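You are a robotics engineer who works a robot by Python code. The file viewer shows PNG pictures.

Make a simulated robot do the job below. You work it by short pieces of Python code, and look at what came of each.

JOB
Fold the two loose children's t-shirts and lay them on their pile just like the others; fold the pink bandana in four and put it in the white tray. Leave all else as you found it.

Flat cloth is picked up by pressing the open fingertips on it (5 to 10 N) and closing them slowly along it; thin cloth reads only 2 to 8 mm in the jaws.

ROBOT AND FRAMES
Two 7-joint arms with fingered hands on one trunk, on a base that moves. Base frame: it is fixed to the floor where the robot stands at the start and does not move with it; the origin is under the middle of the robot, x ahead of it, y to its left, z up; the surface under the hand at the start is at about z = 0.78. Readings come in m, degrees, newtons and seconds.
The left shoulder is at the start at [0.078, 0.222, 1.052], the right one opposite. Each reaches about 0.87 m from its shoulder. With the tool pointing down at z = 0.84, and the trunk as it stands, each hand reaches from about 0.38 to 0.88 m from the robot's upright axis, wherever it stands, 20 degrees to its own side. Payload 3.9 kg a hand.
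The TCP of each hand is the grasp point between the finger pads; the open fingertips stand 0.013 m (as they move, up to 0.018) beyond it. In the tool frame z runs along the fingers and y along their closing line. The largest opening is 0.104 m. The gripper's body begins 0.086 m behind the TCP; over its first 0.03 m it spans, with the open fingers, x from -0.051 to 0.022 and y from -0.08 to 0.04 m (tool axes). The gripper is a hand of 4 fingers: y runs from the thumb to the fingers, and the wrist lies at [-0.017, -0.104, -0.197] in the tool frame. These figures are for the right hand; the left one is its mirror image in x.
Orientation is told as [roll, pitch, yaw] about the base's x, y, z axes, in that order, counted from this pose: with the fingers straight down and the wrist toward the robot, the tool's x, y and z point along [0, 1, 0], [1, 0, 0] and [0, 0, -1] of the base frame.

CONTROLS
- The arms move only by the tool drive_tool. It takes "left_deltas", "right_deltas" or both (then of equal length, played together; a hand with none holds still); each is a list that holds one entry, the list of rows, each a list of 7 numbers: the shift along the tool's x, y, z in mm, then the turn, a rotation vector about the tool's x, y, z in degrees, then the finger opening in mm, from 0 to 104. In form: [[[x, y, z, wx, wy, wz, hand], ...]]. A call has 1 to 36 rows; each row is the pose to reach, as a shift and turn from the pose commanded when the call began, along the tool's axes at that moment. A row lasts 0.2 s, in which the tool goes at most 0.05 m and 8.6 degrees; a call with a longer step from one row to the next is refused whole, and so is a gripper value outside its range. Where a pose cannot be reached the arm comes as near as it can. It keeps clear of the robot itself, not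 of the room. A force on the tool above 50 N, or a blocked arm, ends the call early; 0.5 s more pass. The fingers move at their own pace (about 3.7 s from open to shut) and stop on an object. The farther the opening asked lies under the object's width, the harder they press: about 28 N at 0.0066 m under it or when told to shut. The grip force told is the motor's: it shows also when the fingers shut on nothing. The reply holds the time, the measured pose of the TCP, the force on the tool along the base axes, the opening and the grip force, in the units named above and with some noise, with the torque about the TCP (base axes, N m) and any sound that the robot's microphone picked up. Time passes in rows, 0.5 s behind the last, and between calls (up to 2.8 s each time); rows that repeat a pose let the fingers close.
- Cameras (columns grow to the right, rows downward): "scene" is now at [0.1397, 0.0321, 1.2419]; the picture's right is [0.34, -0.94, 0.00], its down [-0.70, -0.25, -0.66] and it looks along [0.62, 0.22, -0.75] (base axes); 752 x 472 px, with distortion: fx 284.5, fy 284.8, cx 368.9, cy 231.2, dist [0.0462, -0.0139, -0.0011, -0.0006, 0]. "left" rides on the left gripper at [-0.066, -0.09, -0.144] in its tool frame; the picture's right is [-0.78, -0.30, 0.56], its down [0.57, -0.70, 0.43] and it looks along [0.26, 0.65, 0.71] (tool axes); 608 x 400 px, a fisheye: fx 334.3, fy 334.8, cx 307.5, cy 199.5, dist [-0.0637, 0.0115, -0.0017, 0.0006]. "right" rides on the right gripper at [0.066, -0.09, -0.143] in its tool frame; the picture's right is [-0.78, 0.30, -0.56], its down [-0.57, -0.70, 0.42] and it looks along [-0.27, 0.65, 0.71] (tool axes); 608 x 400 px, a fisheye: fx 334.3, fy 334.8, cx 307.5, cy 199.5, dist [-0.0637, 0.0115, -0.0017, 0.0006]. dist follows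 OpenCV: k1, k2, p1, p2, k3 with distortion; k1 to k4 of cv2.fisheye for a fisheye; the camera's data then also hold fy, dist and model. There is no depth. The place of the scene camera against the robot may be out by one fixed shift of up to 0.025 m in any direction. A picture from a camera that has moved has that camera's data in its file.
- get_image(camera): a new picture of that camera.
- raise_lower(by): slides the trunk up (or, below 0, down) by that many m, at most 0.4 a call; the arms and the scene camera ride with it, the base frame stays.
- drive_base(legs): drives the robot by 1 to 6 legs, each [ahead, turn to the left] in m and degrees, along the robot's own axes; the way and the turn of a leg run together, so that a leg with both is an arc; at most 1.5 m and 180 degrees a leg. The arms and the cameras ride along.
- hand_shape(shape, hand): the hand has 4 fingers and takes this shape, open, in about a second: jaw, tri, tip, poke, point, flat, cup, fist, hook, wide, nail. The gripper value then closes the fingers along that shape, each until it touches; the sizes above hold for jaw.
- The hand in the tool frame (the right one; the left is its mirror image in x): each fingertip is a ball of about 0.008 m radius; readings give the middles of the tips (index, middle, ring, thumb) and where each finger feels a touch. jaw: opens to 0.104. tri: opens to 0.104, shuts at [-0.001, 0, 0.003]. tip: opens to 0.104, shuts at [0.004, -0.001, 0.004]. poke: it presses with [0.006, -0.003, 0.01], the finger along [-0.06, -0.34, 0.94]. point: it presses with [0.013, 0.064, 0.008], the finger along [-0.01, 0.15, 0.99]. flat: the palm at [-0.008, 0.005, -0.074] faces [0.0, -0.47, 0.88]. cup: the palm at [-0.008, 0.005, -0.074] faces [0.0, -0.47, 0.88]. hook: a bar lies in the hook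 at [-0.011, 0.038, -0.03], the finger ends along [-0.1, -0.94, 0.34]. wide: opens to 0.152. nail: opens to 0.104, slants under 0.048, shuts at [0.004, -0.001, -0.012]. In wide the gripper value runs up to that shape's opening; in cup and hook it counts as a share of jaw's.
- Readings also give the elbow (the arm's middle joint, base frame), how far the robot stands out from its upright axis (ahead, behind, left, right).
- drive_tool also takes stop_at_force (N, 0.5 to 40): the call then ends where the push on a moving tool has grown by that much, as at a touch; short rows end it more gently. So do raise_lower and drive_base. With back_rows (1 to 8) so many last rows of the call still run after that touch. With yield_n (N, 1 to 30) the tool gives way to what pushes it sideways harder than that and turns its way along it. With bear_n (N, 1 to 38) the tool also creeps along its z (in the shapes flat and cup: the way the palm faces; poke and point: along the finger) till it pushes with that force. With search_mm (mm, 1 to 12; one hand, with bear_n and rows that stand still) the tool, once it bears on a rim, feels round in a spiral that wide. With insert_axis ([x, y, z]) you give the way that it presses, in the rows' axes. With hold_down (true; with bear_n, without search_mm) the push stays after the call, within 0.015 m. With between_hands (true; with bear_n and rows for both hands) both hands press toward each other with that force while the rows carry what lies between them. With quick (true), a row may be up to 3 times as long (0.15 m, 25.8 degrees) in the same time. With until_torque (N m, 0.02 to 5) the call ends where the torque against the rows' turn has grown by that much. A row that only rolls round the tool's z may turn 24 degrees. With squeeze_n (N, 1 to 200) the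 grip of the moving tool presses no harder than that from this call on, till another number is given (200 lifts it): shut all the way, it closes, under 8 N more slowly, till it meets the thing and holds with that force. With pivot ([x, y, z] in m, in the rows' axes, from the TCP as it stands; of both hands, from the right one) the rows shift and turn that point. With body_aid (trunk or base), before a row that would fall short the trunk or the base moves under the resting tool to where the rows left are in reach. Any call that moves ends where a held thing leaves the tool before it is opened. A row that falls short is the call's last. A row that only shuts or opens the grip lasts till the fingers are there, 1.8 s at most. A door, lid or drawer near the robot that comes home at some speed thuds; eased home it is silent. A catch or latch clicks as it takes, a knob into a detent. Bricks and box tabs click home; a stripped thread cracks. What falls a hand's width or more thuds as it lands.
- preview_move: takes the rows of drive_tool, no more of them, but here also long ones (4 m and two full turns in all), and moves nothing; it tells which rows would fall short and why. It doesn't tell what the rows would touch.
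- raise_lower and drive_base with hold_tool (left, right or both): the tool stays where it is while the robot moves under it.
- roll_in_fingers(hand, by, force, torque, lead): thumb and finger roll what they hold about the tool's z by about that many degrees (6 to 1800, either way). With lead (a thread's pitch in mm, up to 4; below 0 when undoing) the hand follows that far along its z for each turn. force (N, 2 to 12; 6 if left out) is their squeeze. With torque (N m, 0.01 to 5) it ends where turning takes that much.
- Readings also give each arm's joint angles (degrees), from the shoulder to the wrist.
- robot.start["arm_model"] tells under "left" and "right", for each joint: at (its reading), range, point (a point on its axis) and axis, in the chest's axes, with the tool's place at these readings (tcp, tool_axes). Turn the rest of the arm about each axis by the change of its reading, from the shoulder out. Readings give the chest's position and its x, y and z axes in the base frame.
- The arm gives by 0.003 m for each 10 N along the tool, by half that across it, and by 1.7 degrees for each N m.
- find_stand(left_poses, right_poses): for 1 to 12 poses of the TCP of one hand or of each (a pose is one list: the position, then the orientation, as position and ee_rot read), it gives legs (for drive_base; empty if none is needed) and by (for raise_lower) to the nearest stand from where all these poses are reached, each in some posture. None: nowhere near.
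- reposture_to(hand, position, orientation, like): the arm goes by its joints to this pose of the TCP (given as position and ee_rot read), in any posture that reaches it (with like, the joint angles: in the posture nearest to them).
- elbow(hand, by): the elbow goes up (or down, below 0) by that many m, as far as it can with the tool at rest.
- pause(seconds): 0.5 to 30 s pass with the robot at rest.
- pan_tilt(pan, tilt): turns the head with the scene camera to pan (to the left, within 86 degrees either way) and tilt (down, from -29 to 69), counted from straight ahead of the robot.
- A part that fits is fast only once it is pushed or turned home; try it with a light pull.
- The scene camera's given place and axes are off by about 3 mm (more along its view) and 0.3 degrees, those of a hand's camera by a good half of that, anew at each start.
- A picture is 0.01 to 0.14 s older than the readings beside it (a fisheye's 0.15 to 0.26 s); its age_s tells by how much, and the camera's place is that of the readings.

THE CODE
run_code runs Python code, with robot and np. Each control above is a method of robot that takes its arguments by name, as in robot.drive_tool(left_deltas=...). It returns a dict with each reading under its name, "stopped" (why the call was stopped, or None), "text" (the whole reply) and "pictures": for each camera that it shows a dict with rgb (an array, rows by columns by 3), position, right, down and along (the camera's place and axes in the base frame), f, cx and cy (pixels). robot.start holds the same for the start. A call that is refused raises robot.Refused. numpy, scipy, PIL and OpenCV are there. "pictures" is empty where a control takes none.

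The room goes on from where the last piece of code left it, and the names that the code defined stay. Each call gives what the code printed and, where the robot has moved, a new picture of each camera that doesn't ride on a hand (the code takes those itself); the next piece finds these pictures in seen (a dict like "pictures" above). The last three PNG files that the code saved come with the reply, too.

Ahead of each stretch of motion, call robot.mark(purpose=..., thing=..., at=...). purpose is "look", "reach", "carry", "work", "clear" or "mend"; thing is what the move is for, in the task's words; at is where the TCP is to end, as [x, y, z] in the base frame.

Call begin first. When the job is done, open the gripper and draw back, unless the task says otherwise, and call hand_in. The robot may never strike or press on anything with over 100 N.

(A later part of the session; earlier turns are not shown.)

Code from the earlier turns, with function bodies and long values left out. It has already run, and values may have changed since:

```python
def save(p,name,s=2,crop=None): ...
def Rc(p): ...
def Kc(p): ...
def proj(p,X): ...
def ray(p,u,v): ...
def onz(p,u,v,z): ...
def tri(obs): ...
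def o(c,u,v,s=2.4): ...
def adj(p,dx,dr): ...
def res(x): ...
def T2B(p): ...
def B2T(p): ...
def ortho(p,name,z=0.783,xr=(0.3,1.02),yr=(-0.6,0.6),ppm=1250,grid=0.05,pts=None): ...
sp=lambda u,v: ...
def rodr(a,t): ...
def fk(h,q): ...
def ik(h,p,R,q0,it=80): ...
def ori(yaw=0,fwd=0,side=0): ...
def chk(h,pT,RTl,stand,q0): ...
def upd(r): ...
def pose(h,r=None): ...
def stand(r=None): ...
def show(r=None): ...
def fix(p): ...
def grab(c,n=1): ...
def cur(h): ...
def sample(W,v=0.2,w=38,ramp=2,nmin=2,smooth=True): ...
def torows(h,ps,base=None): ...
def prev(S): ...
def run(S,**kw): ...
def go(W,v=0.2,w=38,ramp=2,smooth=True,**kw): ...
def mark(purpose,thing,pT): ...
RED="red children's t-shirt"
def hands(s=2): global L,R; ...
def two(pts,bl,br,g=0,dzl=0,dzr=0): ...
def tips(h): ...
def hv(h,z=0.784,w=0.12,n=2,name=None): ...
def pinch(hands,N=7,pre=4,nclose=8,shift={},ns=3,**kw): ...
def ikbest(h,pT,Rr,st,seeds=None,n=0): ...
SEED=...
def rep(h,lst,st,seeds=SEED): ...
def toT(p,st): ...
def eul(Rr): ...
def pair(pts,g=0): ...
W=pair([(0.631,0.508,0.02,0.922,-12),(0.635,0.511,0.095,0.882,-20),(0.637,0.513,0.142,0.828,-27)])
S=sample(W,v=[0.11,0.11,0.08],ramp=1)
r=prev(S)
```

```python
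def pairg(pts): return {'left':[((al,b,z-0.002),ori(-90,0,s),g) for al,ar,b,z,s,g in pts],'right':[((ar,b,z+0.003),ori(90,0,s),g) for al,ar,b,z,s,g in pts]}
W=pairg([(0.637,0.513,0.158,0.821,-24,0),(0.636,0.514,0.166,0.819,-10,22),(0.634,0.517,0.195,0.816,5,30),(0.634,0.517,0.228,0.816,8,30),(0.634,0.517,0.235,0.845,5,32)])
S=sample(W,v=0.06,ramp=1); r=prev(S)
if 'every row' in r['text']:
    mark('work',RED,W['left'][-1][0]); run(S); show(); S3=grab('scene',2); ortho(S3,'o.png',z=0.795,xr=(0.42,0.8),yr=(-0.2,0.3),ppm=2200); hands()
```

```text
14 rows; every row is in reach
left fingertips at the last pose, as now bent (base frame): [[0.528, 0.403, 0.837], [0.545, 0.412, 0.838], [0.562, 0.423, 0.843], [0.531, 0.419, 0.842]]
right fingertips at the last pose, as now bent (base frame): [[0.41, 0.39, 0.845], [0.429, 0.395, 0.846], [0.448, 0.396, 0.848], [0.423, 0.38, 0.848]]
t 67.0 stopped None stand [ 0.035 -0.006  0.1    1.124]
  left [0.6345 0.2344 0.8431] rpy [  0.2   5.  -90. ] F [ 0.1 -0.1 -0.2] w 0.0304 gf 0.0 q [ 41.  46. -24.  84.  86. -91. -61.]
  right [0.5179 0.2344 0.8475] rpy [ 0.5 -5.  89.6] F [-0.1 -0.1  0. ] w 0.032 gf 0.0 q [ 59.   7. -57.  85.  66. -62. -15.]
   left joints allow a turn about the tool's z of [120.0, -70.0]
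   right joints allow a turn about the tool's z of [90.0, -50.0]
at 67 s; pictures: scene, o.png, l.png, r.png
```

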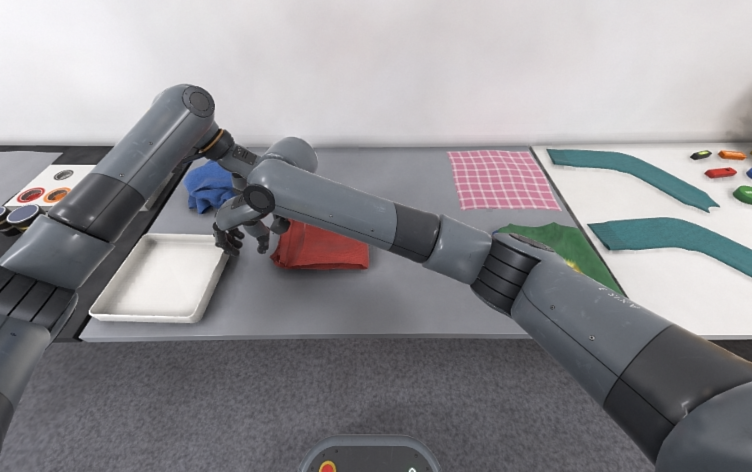

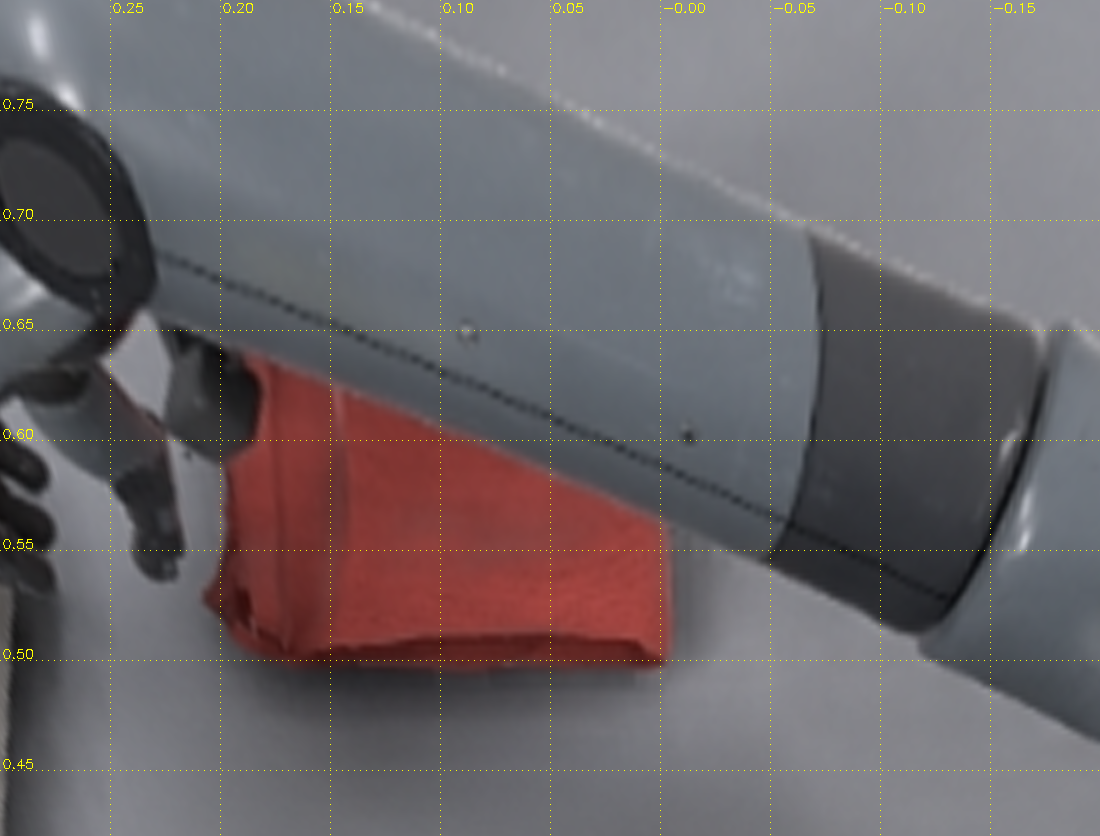

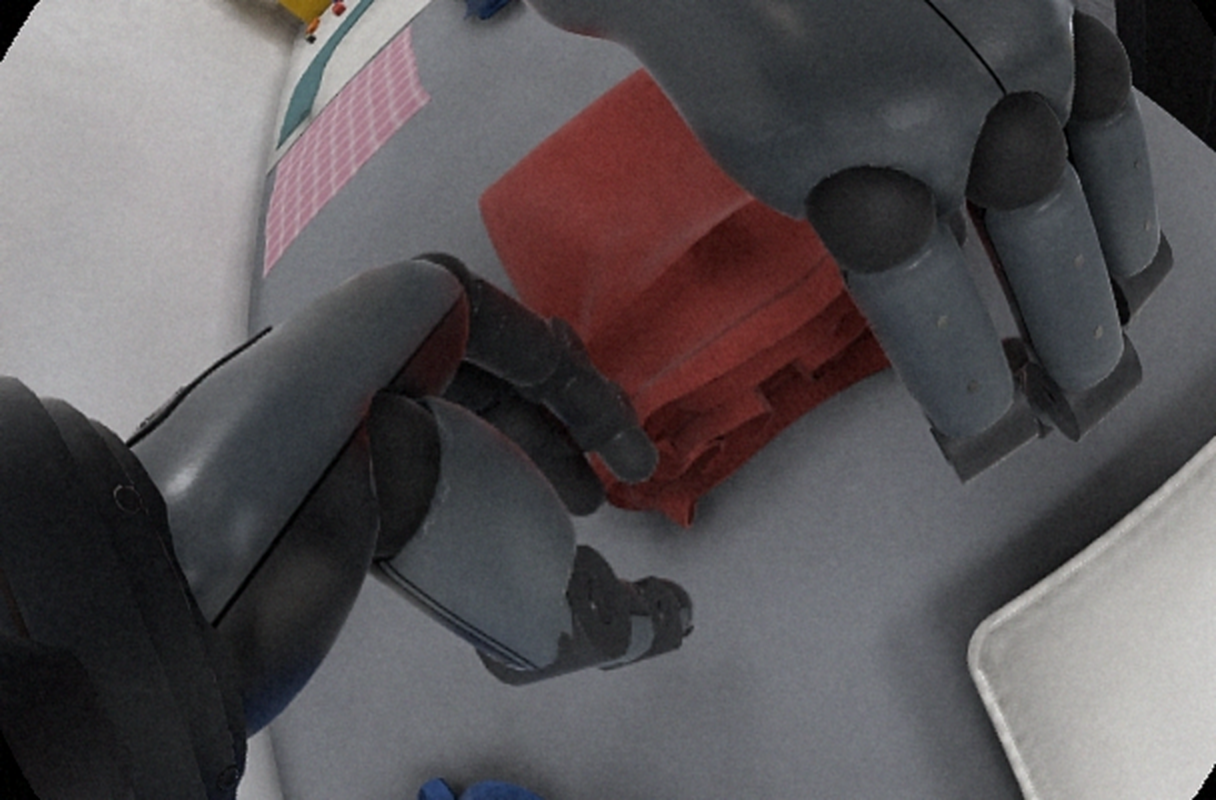

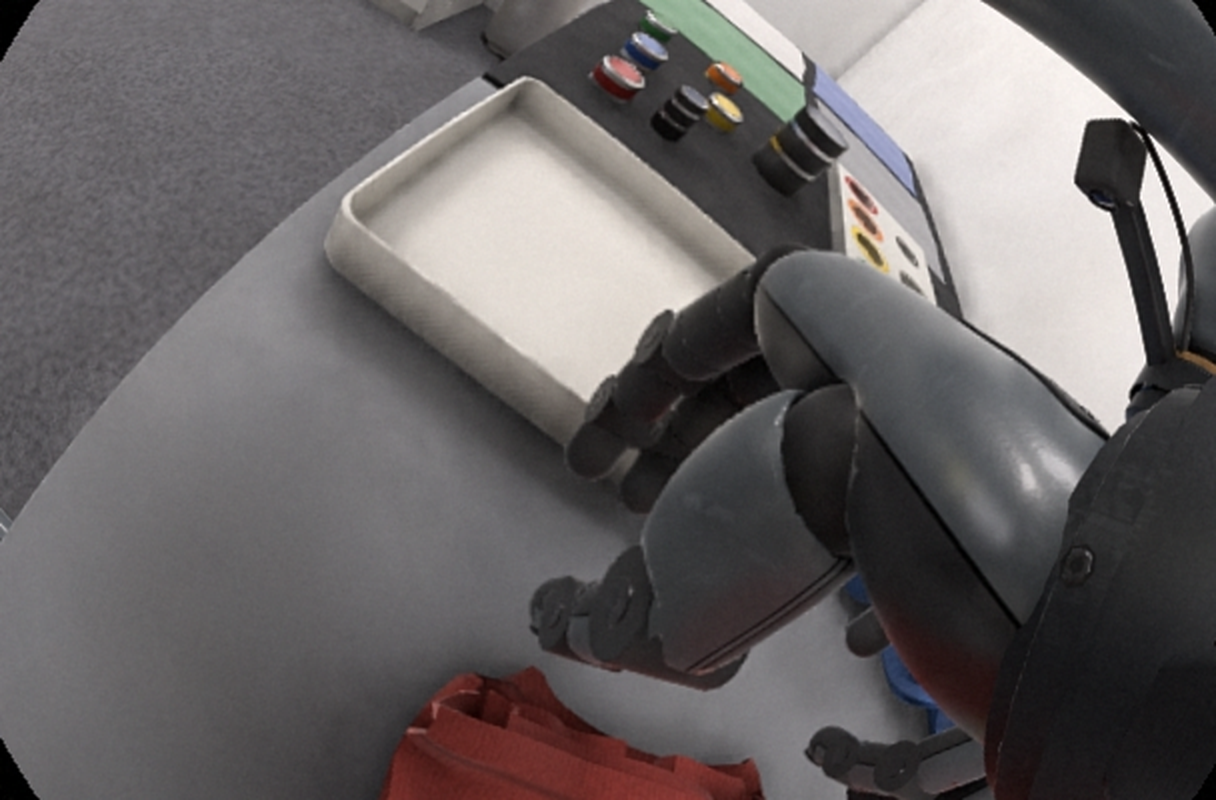

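```python
rng_=np.random.default_rng(0)
SE=SEED+[[60,30,-80,100,30,-100,130],[40,10,-60,100,-20,-100,90],[80,50,-100,110,60,-90,150],[20,0,-50,80,-40,-90,90]]
def bestm(h,p,Rr,st):
    b=ikbest(h,p,Rr,st,SE); return (round(b[0][0]),np.round(b[0][1]).astype(int).tolist()) if b else None
for z in [1.125,1.25,1.35]:
  for hd in [0,-25]:
    st=(0.035,0,hd,z); print(st)
    print('   start R',bestm('right',(0.515,0.01,0.8),ori(-68,0,7),st),'L',bestm('left',(0.635,0.01,0.8),ori(-112,0,7),st))
    print('   end   R',bestm('right',(0.41,-0.445,0.84),ori(22),st),'L',bestm('left',(0.41,-0.325,0.84),ori(-22),st))
```

```text
(0.035, 0, 0, 1.125)
   start R (5, [82, 29, -92, 108, 69, -101, 167]) L (43, [75, 29, -73, 64, 112, -72, -70])
   end   R (18, [40, 129, -93, 125, 3, 14, 78]) L (15, [98, -8, -94, 86, 52, -72, 105])
(0.035, 0, -25, 1.125)
   start R (18, [88, -4, -92, 82, 66, -97, 150]) L (48, [55, 73, -64, 96, 113, -63, -61])
   end   R (25, [11, 54, -12, 119, 67, -71, -12]) L (35, [93, 22, -98, 109, 50, -80, 119])
(0.035, 0, 0, 1.25)
   start R (11, [14, -12, -42, 76, -29, -104, 112]) L (34, [65, 11, -67, 37, 101, -71, -85])
   end   R (25, [-35, 48, 14, 119, 65, -52, -24]) L (7, [70, -16, -100, 69, 30, -69, 98])
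(0.035, 0, -25, 1.25)
   start R (9, [75, -14, -104, 64, 58, -86, 148]) L (57, [45, 60, -64, 82, 106, -58, -69])
   end   R (36, [7, 48, -22, 108, 60, -58, -21]) L (35, [83, 12, -110, 95, 39, -72, 125])
(0.035, 0, 0, 1.35)
   start R (21, [32, 4, -71, 65, 10, -94, 139]) L None
   end   R (49, [-17, 81, -41, 94, -7, 6, 68]) L None
(0.035, 0, -25, 1.35)
   start R None L (59, [42, 45, -65, 61, 105, -55, -82])
   end   R (51, [46, 64, -96, 79, -25, 11, 93]) L (29, [58, 6, -103, 75, 20, -70, 114])
at 67 s; pictures: none, as the robot has not moved
```

```python
SR=[[20,60,-20,117,95,-78,-50],[0,95,0,105,131,-75,-93],[40,100,-40,90,140,-80,-120],[-30,90,20,100,130,-80,-130],[60,90,-70,80,140,-90,-130]]
def bm(h,p,Rr,st,seeds):
    b=ikbest(h,p,Rr,st,seeds); return (round(b[0][0]),np.round(b[0][1]).astype(int).tolist()) if b else None
for st in [(0.035,0,0,1.125),(0.035,0,0,1.2),(0.1,0,0,1.15),(0.1,-0.1,0,1.15)]:
    print(st)
    for y in [120,135,160]:
        print('  R',y,bm('right',(0.41,-0.445,0.84),ori(y),st,SR),bm('right',(0.60,-0.445,1.04),ori(y),st,SR))
    for y in [-20,0]:
        print('  L',y,bm('left',(0.41,-0.325,0.84),ori(y),st,SE),bm('left',(0.60,-0.325,1.04),ori(y),st,SE))
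```

```text
(0.035, 0, 0, 1.125)
  R 120 (30, [31, 102, -48, 101, 134, -85, -117]) None
  R 135 (26, [56, 100, -75, 102, 131, -89, -128]) None
  R 160 (18, [58, 97, -75, 106, 120, -97, -142]) None
  L -20 (14, [98, -9, -94, 85, 52, -73, 106]) (15, [113, -8, -78, 47, 75, -69, 63])
  L 0 (7, [98, -16, -92, 76, 58, -85, 119]) None
(0.035, 0, 0, 1.2)
  R 120 (35, [27, 93, -51, 97, 128, -80, -120]) (2, [78, 67, -70, 46, 127, -113, -116])
  R 135 (33, [51, 93, -78, 97, 127, -82, -131]) None
  R 160 (25, [53, 89, -79, 100, 115, -90, -144]) None
  L -20 (9, [91, -14, -102, 78, 47, -68, 109]) (14, [106, -9, -84, 50, 71, -64, 69])
  L 0 None None
(0.1, 0, 0, 1.15)
  R 120 (32, [-34, 101, 12, 108, 130, -82, -118]) (4, [76, 86, -67, 72, 135, -111, -107])
  R 135 (32, [24, 108, -50, 112, 131, -82, -131]) (2, [96, 82, -95, 69, 139, -113, -125])
  R 160 (26, [52, 106, -77, 117, 119, -89, -143]) (2, [113, 73, -123, 70, 140, -113, -152])
  L -20 (10, [96, -13, -96, 90, 49, -78, 114]) (22, [110, -1, -79, 69, 70, -73, 79])
  L 0 (2, [96, -21, -93, 80, 56, -89, 126]) (13, [113, -10, -79, 58, 71, -84, 93])
(0.1, -0.1, 0, 1.15)
  R 120 (20, [-23, 105, 2, 124, 132, -70, -106]) (14, [77, 86, -66, 88, 139, -101, -94])
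  R 135 (19, [-8, 95, -8, 125, 121, -84, -109]) (5, [79, 82, -66, 85, 136, -110, -104])
  R 160 (16, [30, 98, -49, 128, 118, -89, -125]) (2, [101, 77, -95, 84, 138, -113, -131])
  L -20 (27, [94, 4, -100, 114, 43, -81, 121]) (42, [106, 20, -82, 97, 68, -73, 85])
  L 0 (20, [93, -3, -97, 108, 51, -94, 135]) (28, [108, 13, -81, 91, 69, -87, 101])
at 67 s; pictures: none, as the robot has not moved
```

```python
W={'left':[((0.63,0.215,0.865),ori(-90),50),((0.595,0.14,0.865),ori(-90),82),((0.572,0.098,0.84),ori(-90),100)],
   'right':[((0.51,0.13,0.89),ori(80),38),((0.54,-0.08,0.91),ori(50),46),((0.60,-0.20,0.90),ori(25),50)]}
S=sample(W,v=0.2,ramp=1); r=prev(S)
if 'every row' in r['text']:
    mark('reach',RED,W['left'][-1][0]); run(S); show(); S3=grab('scene',2); ortho(S3,'o.png',z=0.80,xr=(0.42,0.8),yr=(-0.2,0.3),ppm=2200); hands()
```

```text
13 rows; every row is in reach
left fingertips at the last pose, as now bent (base frame): [[0.512, 0.244, 0.836], [0.532, 0.249, 0.836], [0.552, 0.255, 0.84], [0.507, 0.291, 0.837]]
right fingertips at the last pose, as now bent (base frame): [[0.643, 0.016, 0.898], [0.657, 0.001, 0.898], [0.672, -0.014, 0.902], [0.615, -0.023, 0.898]]
t 70.0 stopped None stand [ 0.035 -0.006  0.1    1.125]
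  left [0.572  0.0981 0.8398] rpy [ -0.2   0.1 -90. ] F [-0.   0.3 -0.4] w 0.0992 gf 0.0 q [ 34.  41. -28. 104.  81. -84. -43.]
  right [ 0.6009 -0.2     0.9013] rpy [-0.2  0.  25. ] F [-0.2  0.1  0.2] w 0.0493 gf 0.2 q [ 27.  58. -26. 122.  52. -73.  26.]
   left joints allow a turn about the tool's z of [150.0, -130.0]
   right joints allow a turn about the tool's z of [70.0, -200.0]
at 70 s; pictures: scene, o.png, l.png, r.png
```

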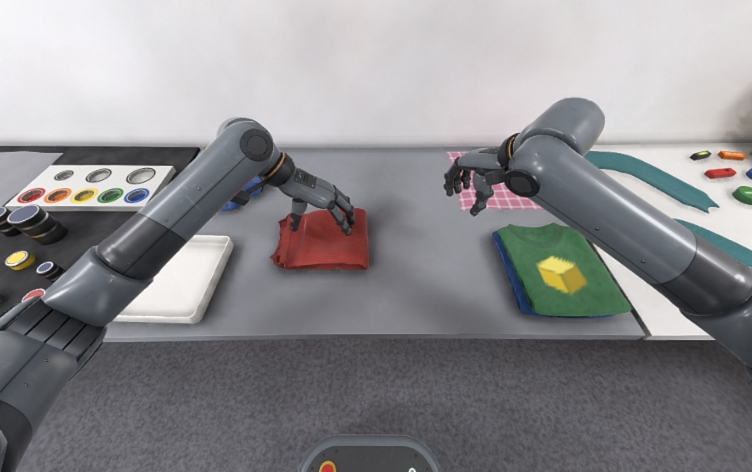

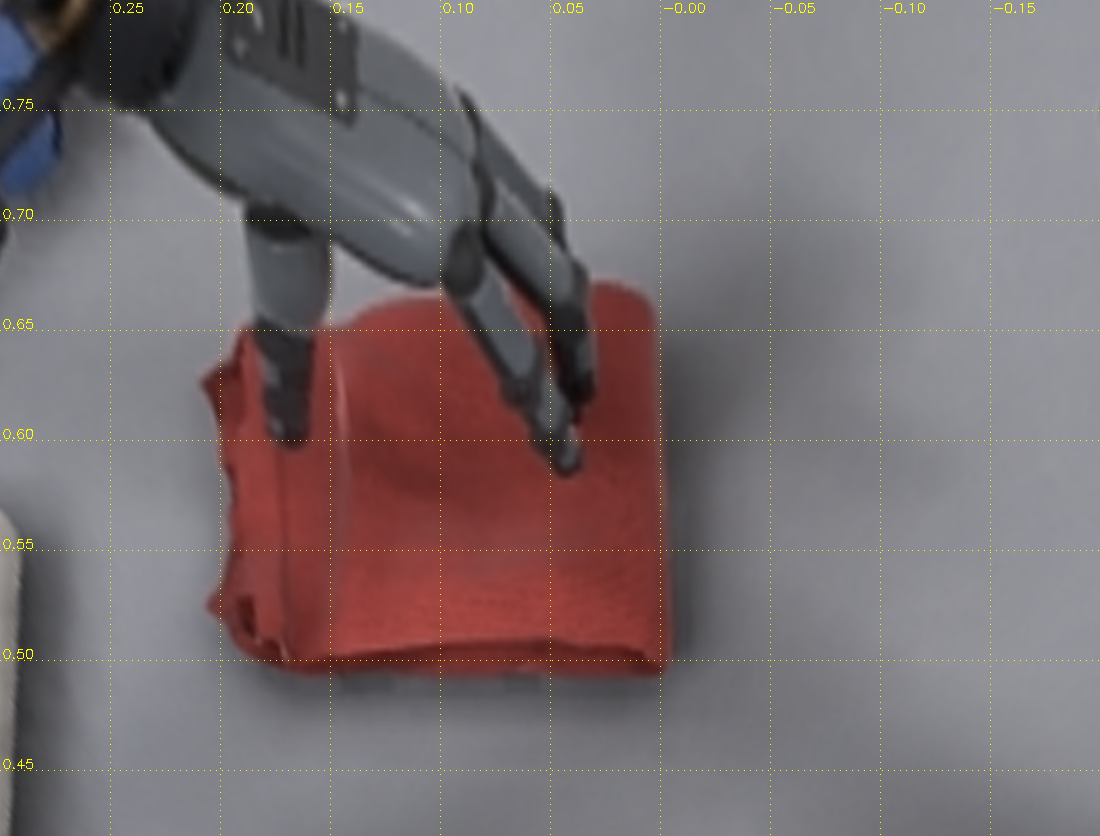

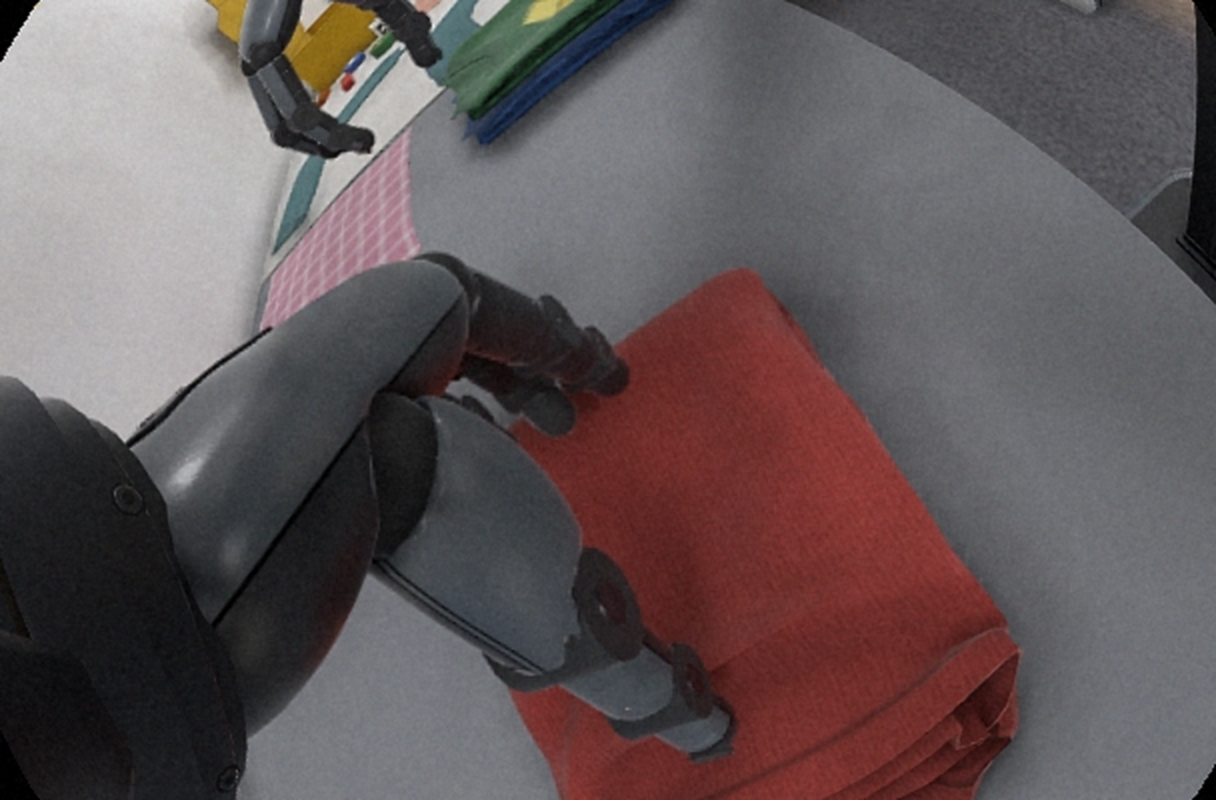

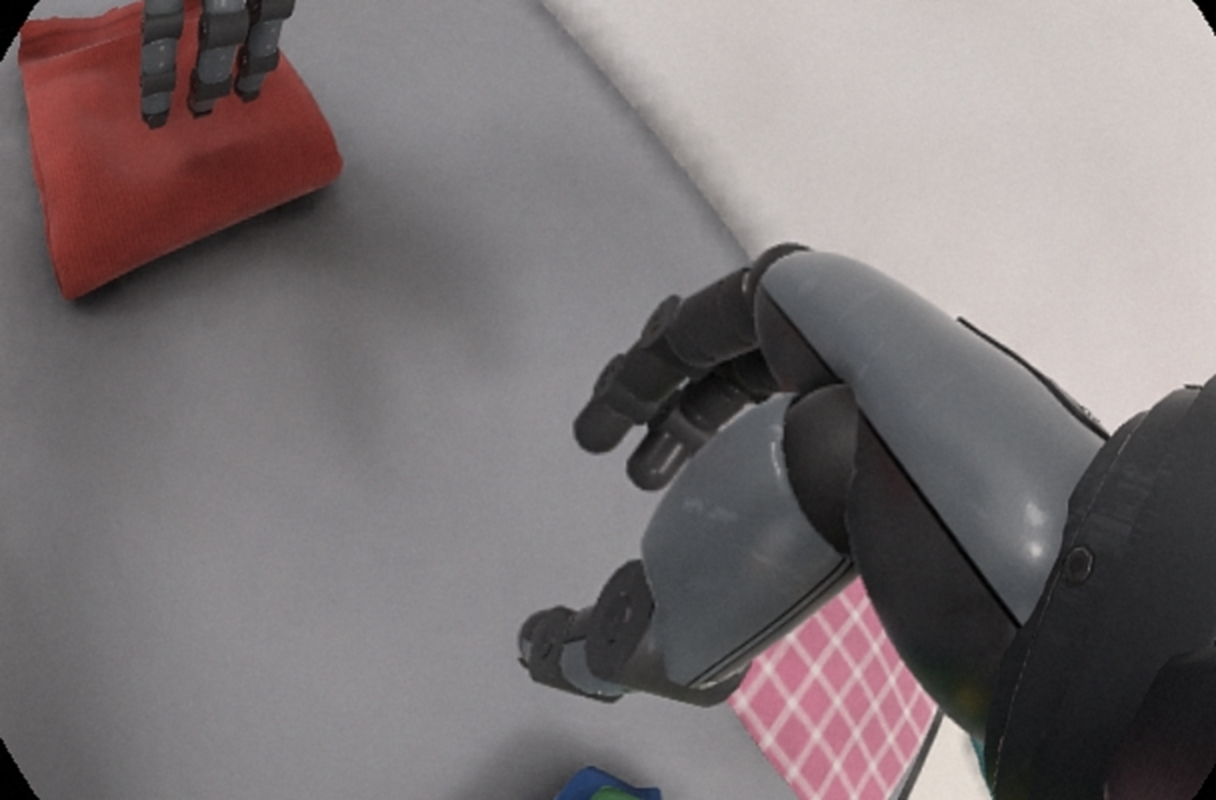

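```python
mark('work',RED,(0.555,0.0,0.80))
p,Rr=pose('left')
ps=[(p+[0,0,-0.007*min(i+1,3)],Rr,100) for i in range(5)]
for i in range(6):
    s_=(i+1)/6; ps.append((p+[-0.005*s_,-0.03*s_,-0.021],ori(-90+30*s_),100))
r=upd(robot.drive_tool(left_deltas=[torows('left',ps)],bear_n=4)); show(); print(r['left_fingertips'])
S3=grab('scene',2); ortho(S3,'o.png',z=0.80,xr=(0.42,0.8),yr=(-0.2,0.3),ppm=2200); hands()
```

```text
t 72.7 stopped None stand [ 0.034 -0.006  0.1    1.125]
  left [0.5665 0.0681 0.8022] rpy [ -0.1  -0.2 -59.8] F [0.2 0.5 1.2] w 0.0998 gf 0.2 q [ 24.  37. -33. 114.  54. -71. -10.]
  right [ 0.6006 -0.1995  0.9015] rpy [-0.3  0.  25.1] F [-0.2  0.1  0.1] w 0.0493 gf 0.1 q [ 27.  58. -26. 122.  52. -73.  26.]
   left joints allow a turn about the tool's z of [180.0, -120.0]
[[-0.012, 0.0575, 0.0024], [0.0108, 0.0577, 0.0022], [0.0353, 0.0572, 0.0004], [0.0001, -0.0588, 0.0016]]
at 73 s; pictures: scene, o.png, l.png, r.png
```

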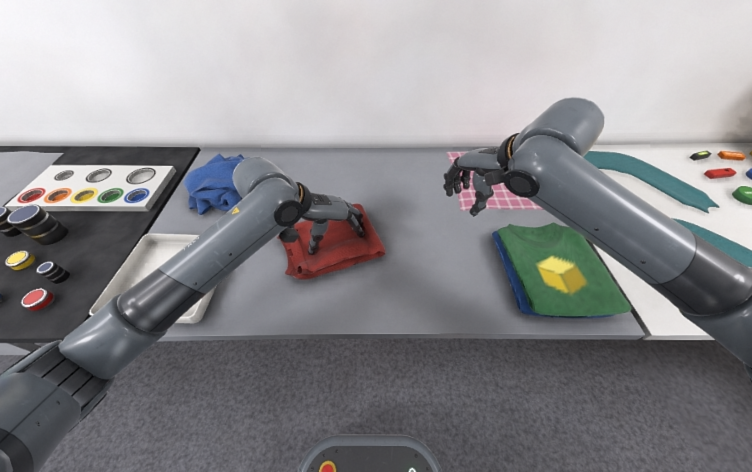

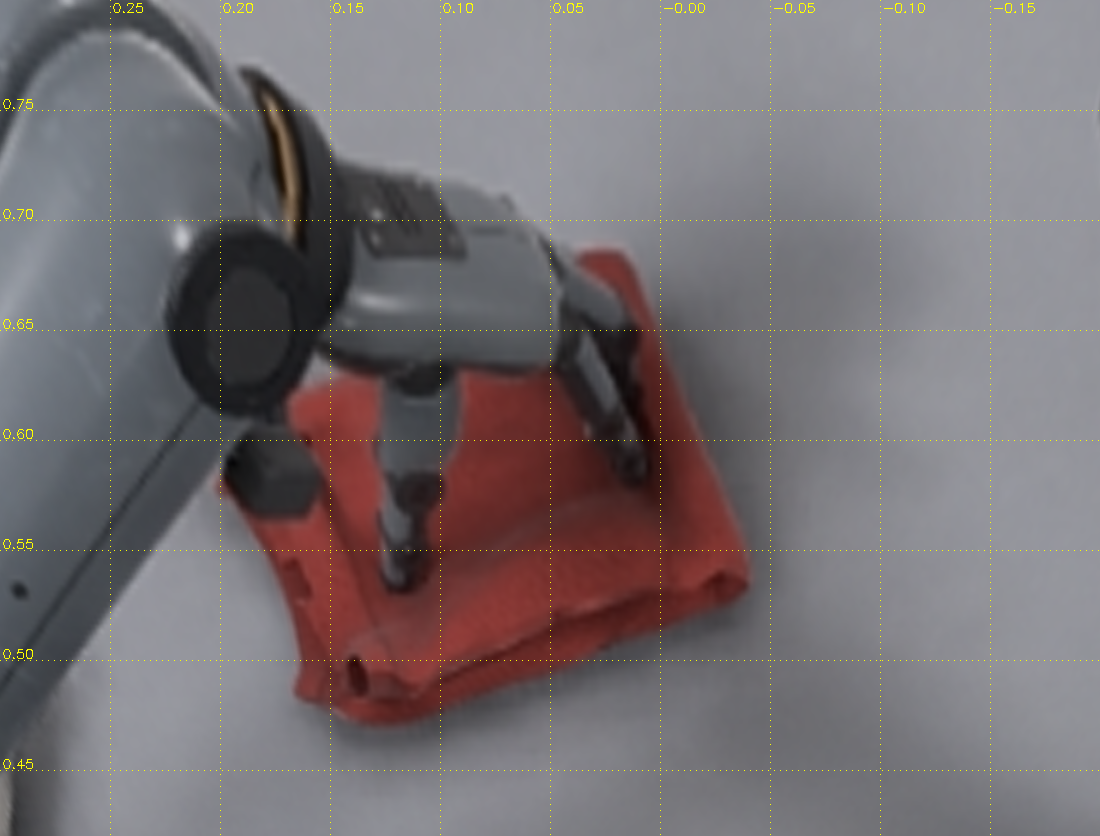

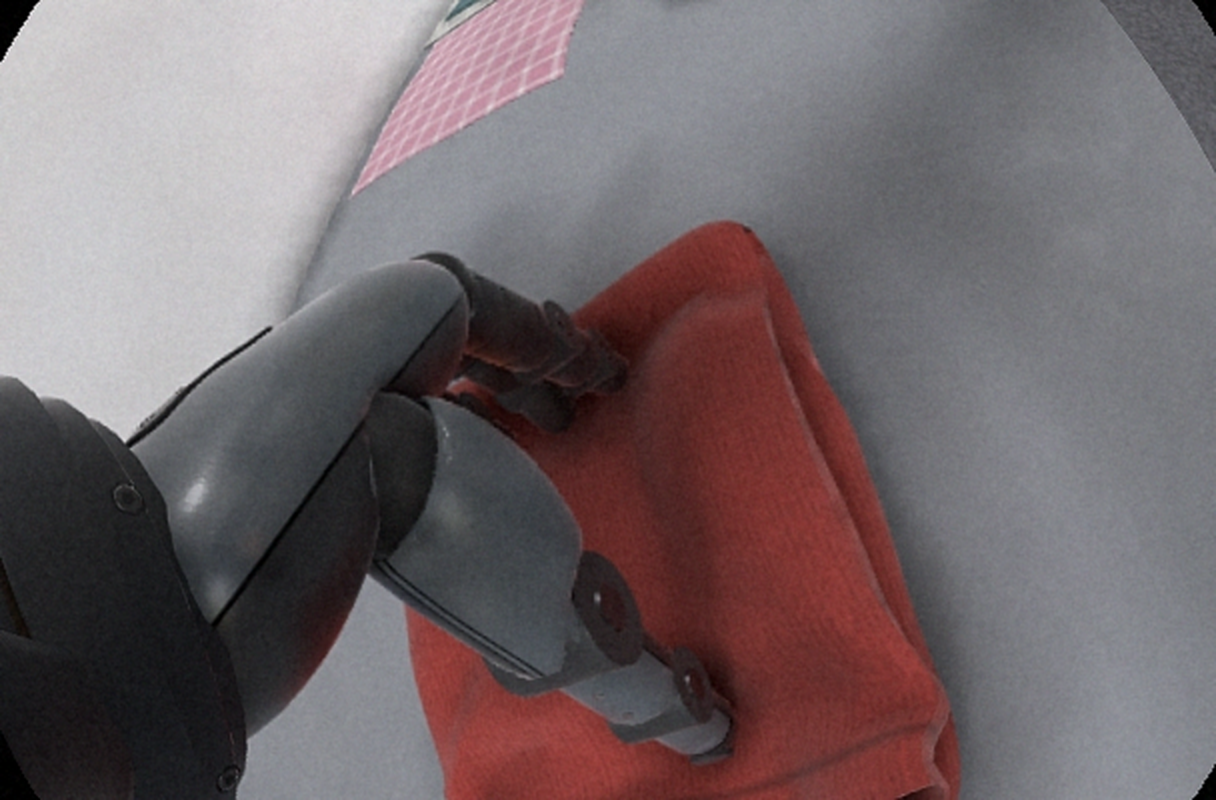

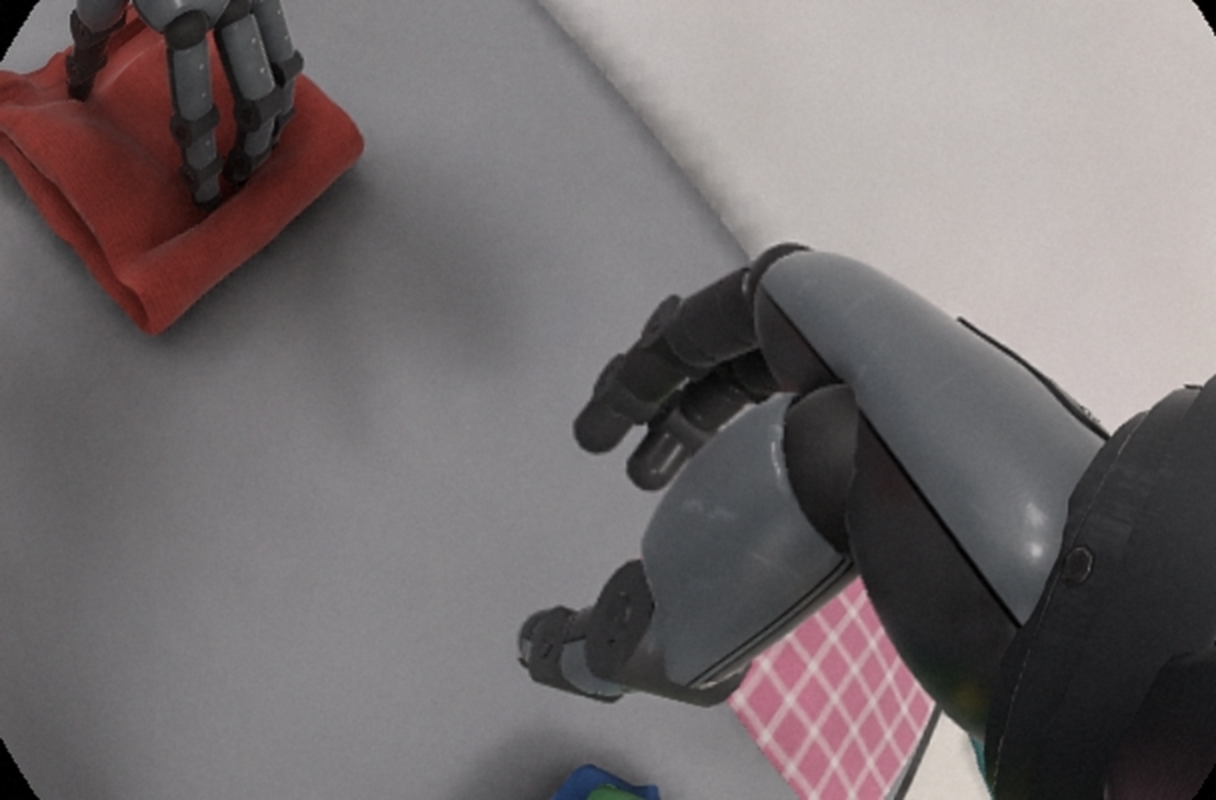

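```python
p,Rr=pose('left')
ps=[]
n=11
for i in range(n):
    s_=min(1,((i+1)/n)); s_=0.5*s_+0.5*(3*s_**2-2*s_**3); ps.append((p+[0.0*s_,-0.025*s_,0],ori(-60+65*s_),100))
r=upd(robot.drive_tool(left_deltas=[torows('left',ps)],bear_n=4)); show()
S3=grab('scene',2); ortho(S3,'o.png',z=0.80,xr=(0.38,0.76),yr=(-0.2,0.3),ppm=2200); hands()
```

```text
t 76.0 stopped None stand [ 0.034 -0.006  0.1    1.125]
  left [0.5665 0.0427 0.7996] rpy [-0.2 -0.5  4.7] F [ 0.1 -0.   3.4] w 0.0918 gf 0.0 q [ 19.  17. -43. 112.  -4. -90.  54.]
  right [ 0.6005 -0.1997  0.9015] rpy [-0.3  0.  25.1] F [-0.2  0.1  0.1] w 0.0493 gf 0.1 q [ 27.  58. -26. 122.  52. -73.  26.]
   left joints allow a turn about the tool's z of [250.0, -50.0]
at 77 s; pictures: scene, o.png, l.png, r.png
```

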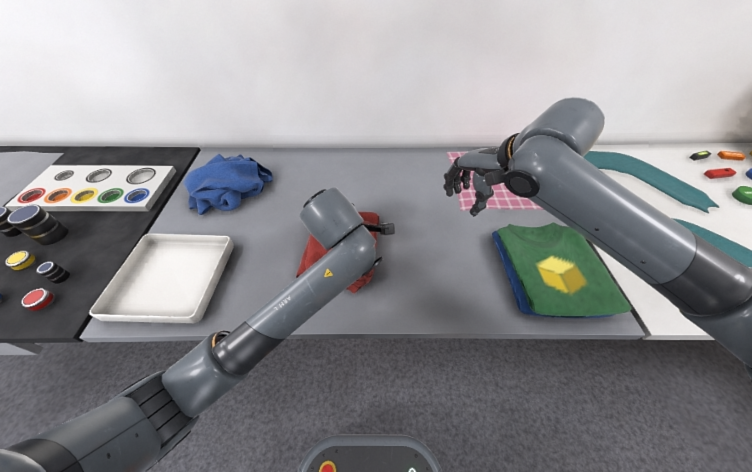

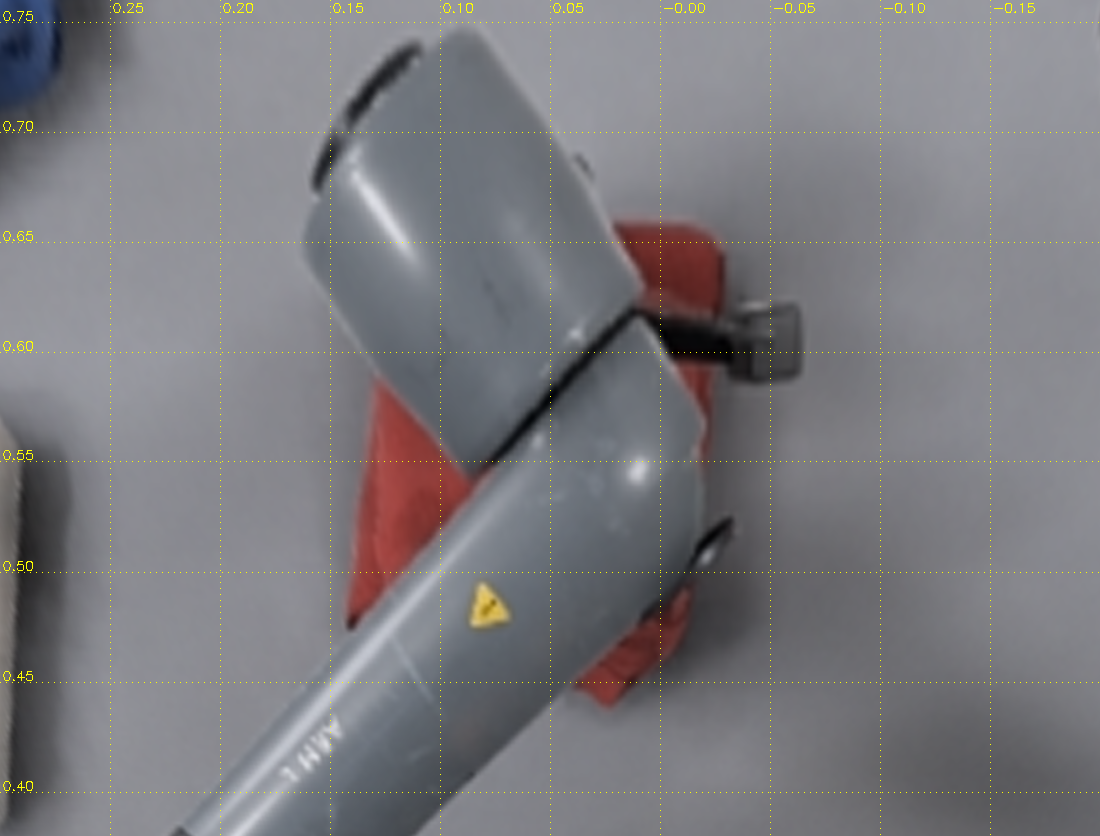

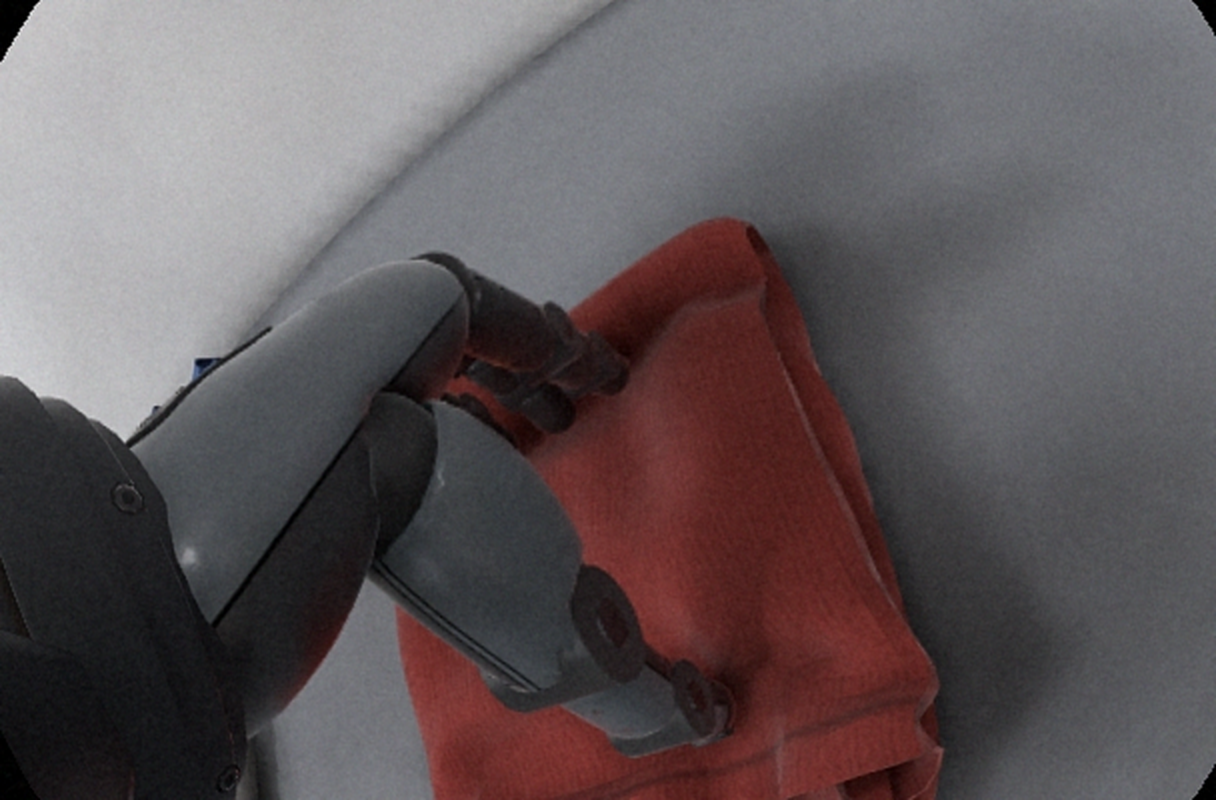

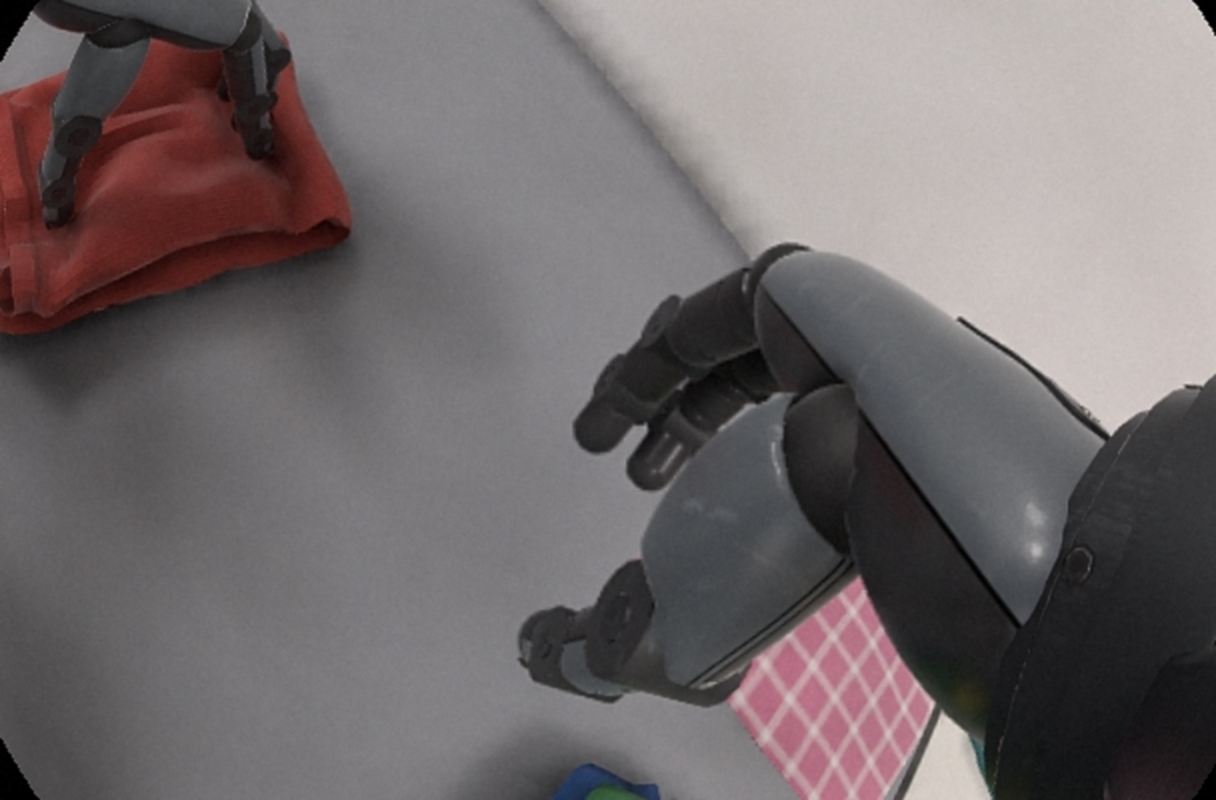

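```python
W={'left':[((0.568,0.045,0.835),ori(3),92),((0.61,0.095,0.86),ori(-14),66),((0.642,0.11,0.85),ori(-22),46)],
   'right':[((0.61,-0.17,0.895),ori(25),48),((0.635,-0.07,0.875),ori(23),47),((0.642,-0.012,0.85),ori(22),46)]}
S=sample(W,v=0.15,ramp=1); r=prev(S)
if 'every row' in r['text']:
    mark('reach',RED,W['left'][-1][0]); run(S); show(); L=hv('left',z=0.80,w=0.12); R=hv('right',z=0.80,w=0.12); S3=grab('scene',2); ortho(S3,'o.png',z=0.80,xr=(0.38,0.76),yr=(-0.2,0.3),ppm=2200)
```

```text
10 rows; every row is in reach
left fingertips at the last pose, as now bent (base frame): [[0.633, 0.286, 0.843], [0.636, 0.308, 0.843], [0.637, 0.332, 0.847], [0.524, 0.305, 0.846]]
right fingertips at the last pose, as now bent (base frame): [[0.634, 0.214, 0.847], [0.646, 0.197, 0.847], [0.661, 0.182, 0.851], [0.589, 0.163, 0.848]]
t 82.1 stopped None stand [ 0.035 -0.005  0.1    1.125]
  left [0.6426 0.1108 0.8475] rpy [  0.    0.6 -21.6] F [ 0.5 -0.1 -0.3] w 0.0618 gf 6.8 q [ 28.  26. -26. 107.  27. -82.  19.]
  right [ 0.6417 -0.0113  0.8508] rpy [ 0.2 -0.3 22. ] F [ 0.   0.  -0.2] w 0.0474 gf 0.1 q [ 44.  30. -49. 102.  30. -75.  42.]
   left joints allow a turn about the tool's z of [190.0, -30.0]
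   right joints allow a turn about the tool's z of [40.0, -120.0]
at 83 s; pictures: scene, lo.png, ro.png, o.png
```

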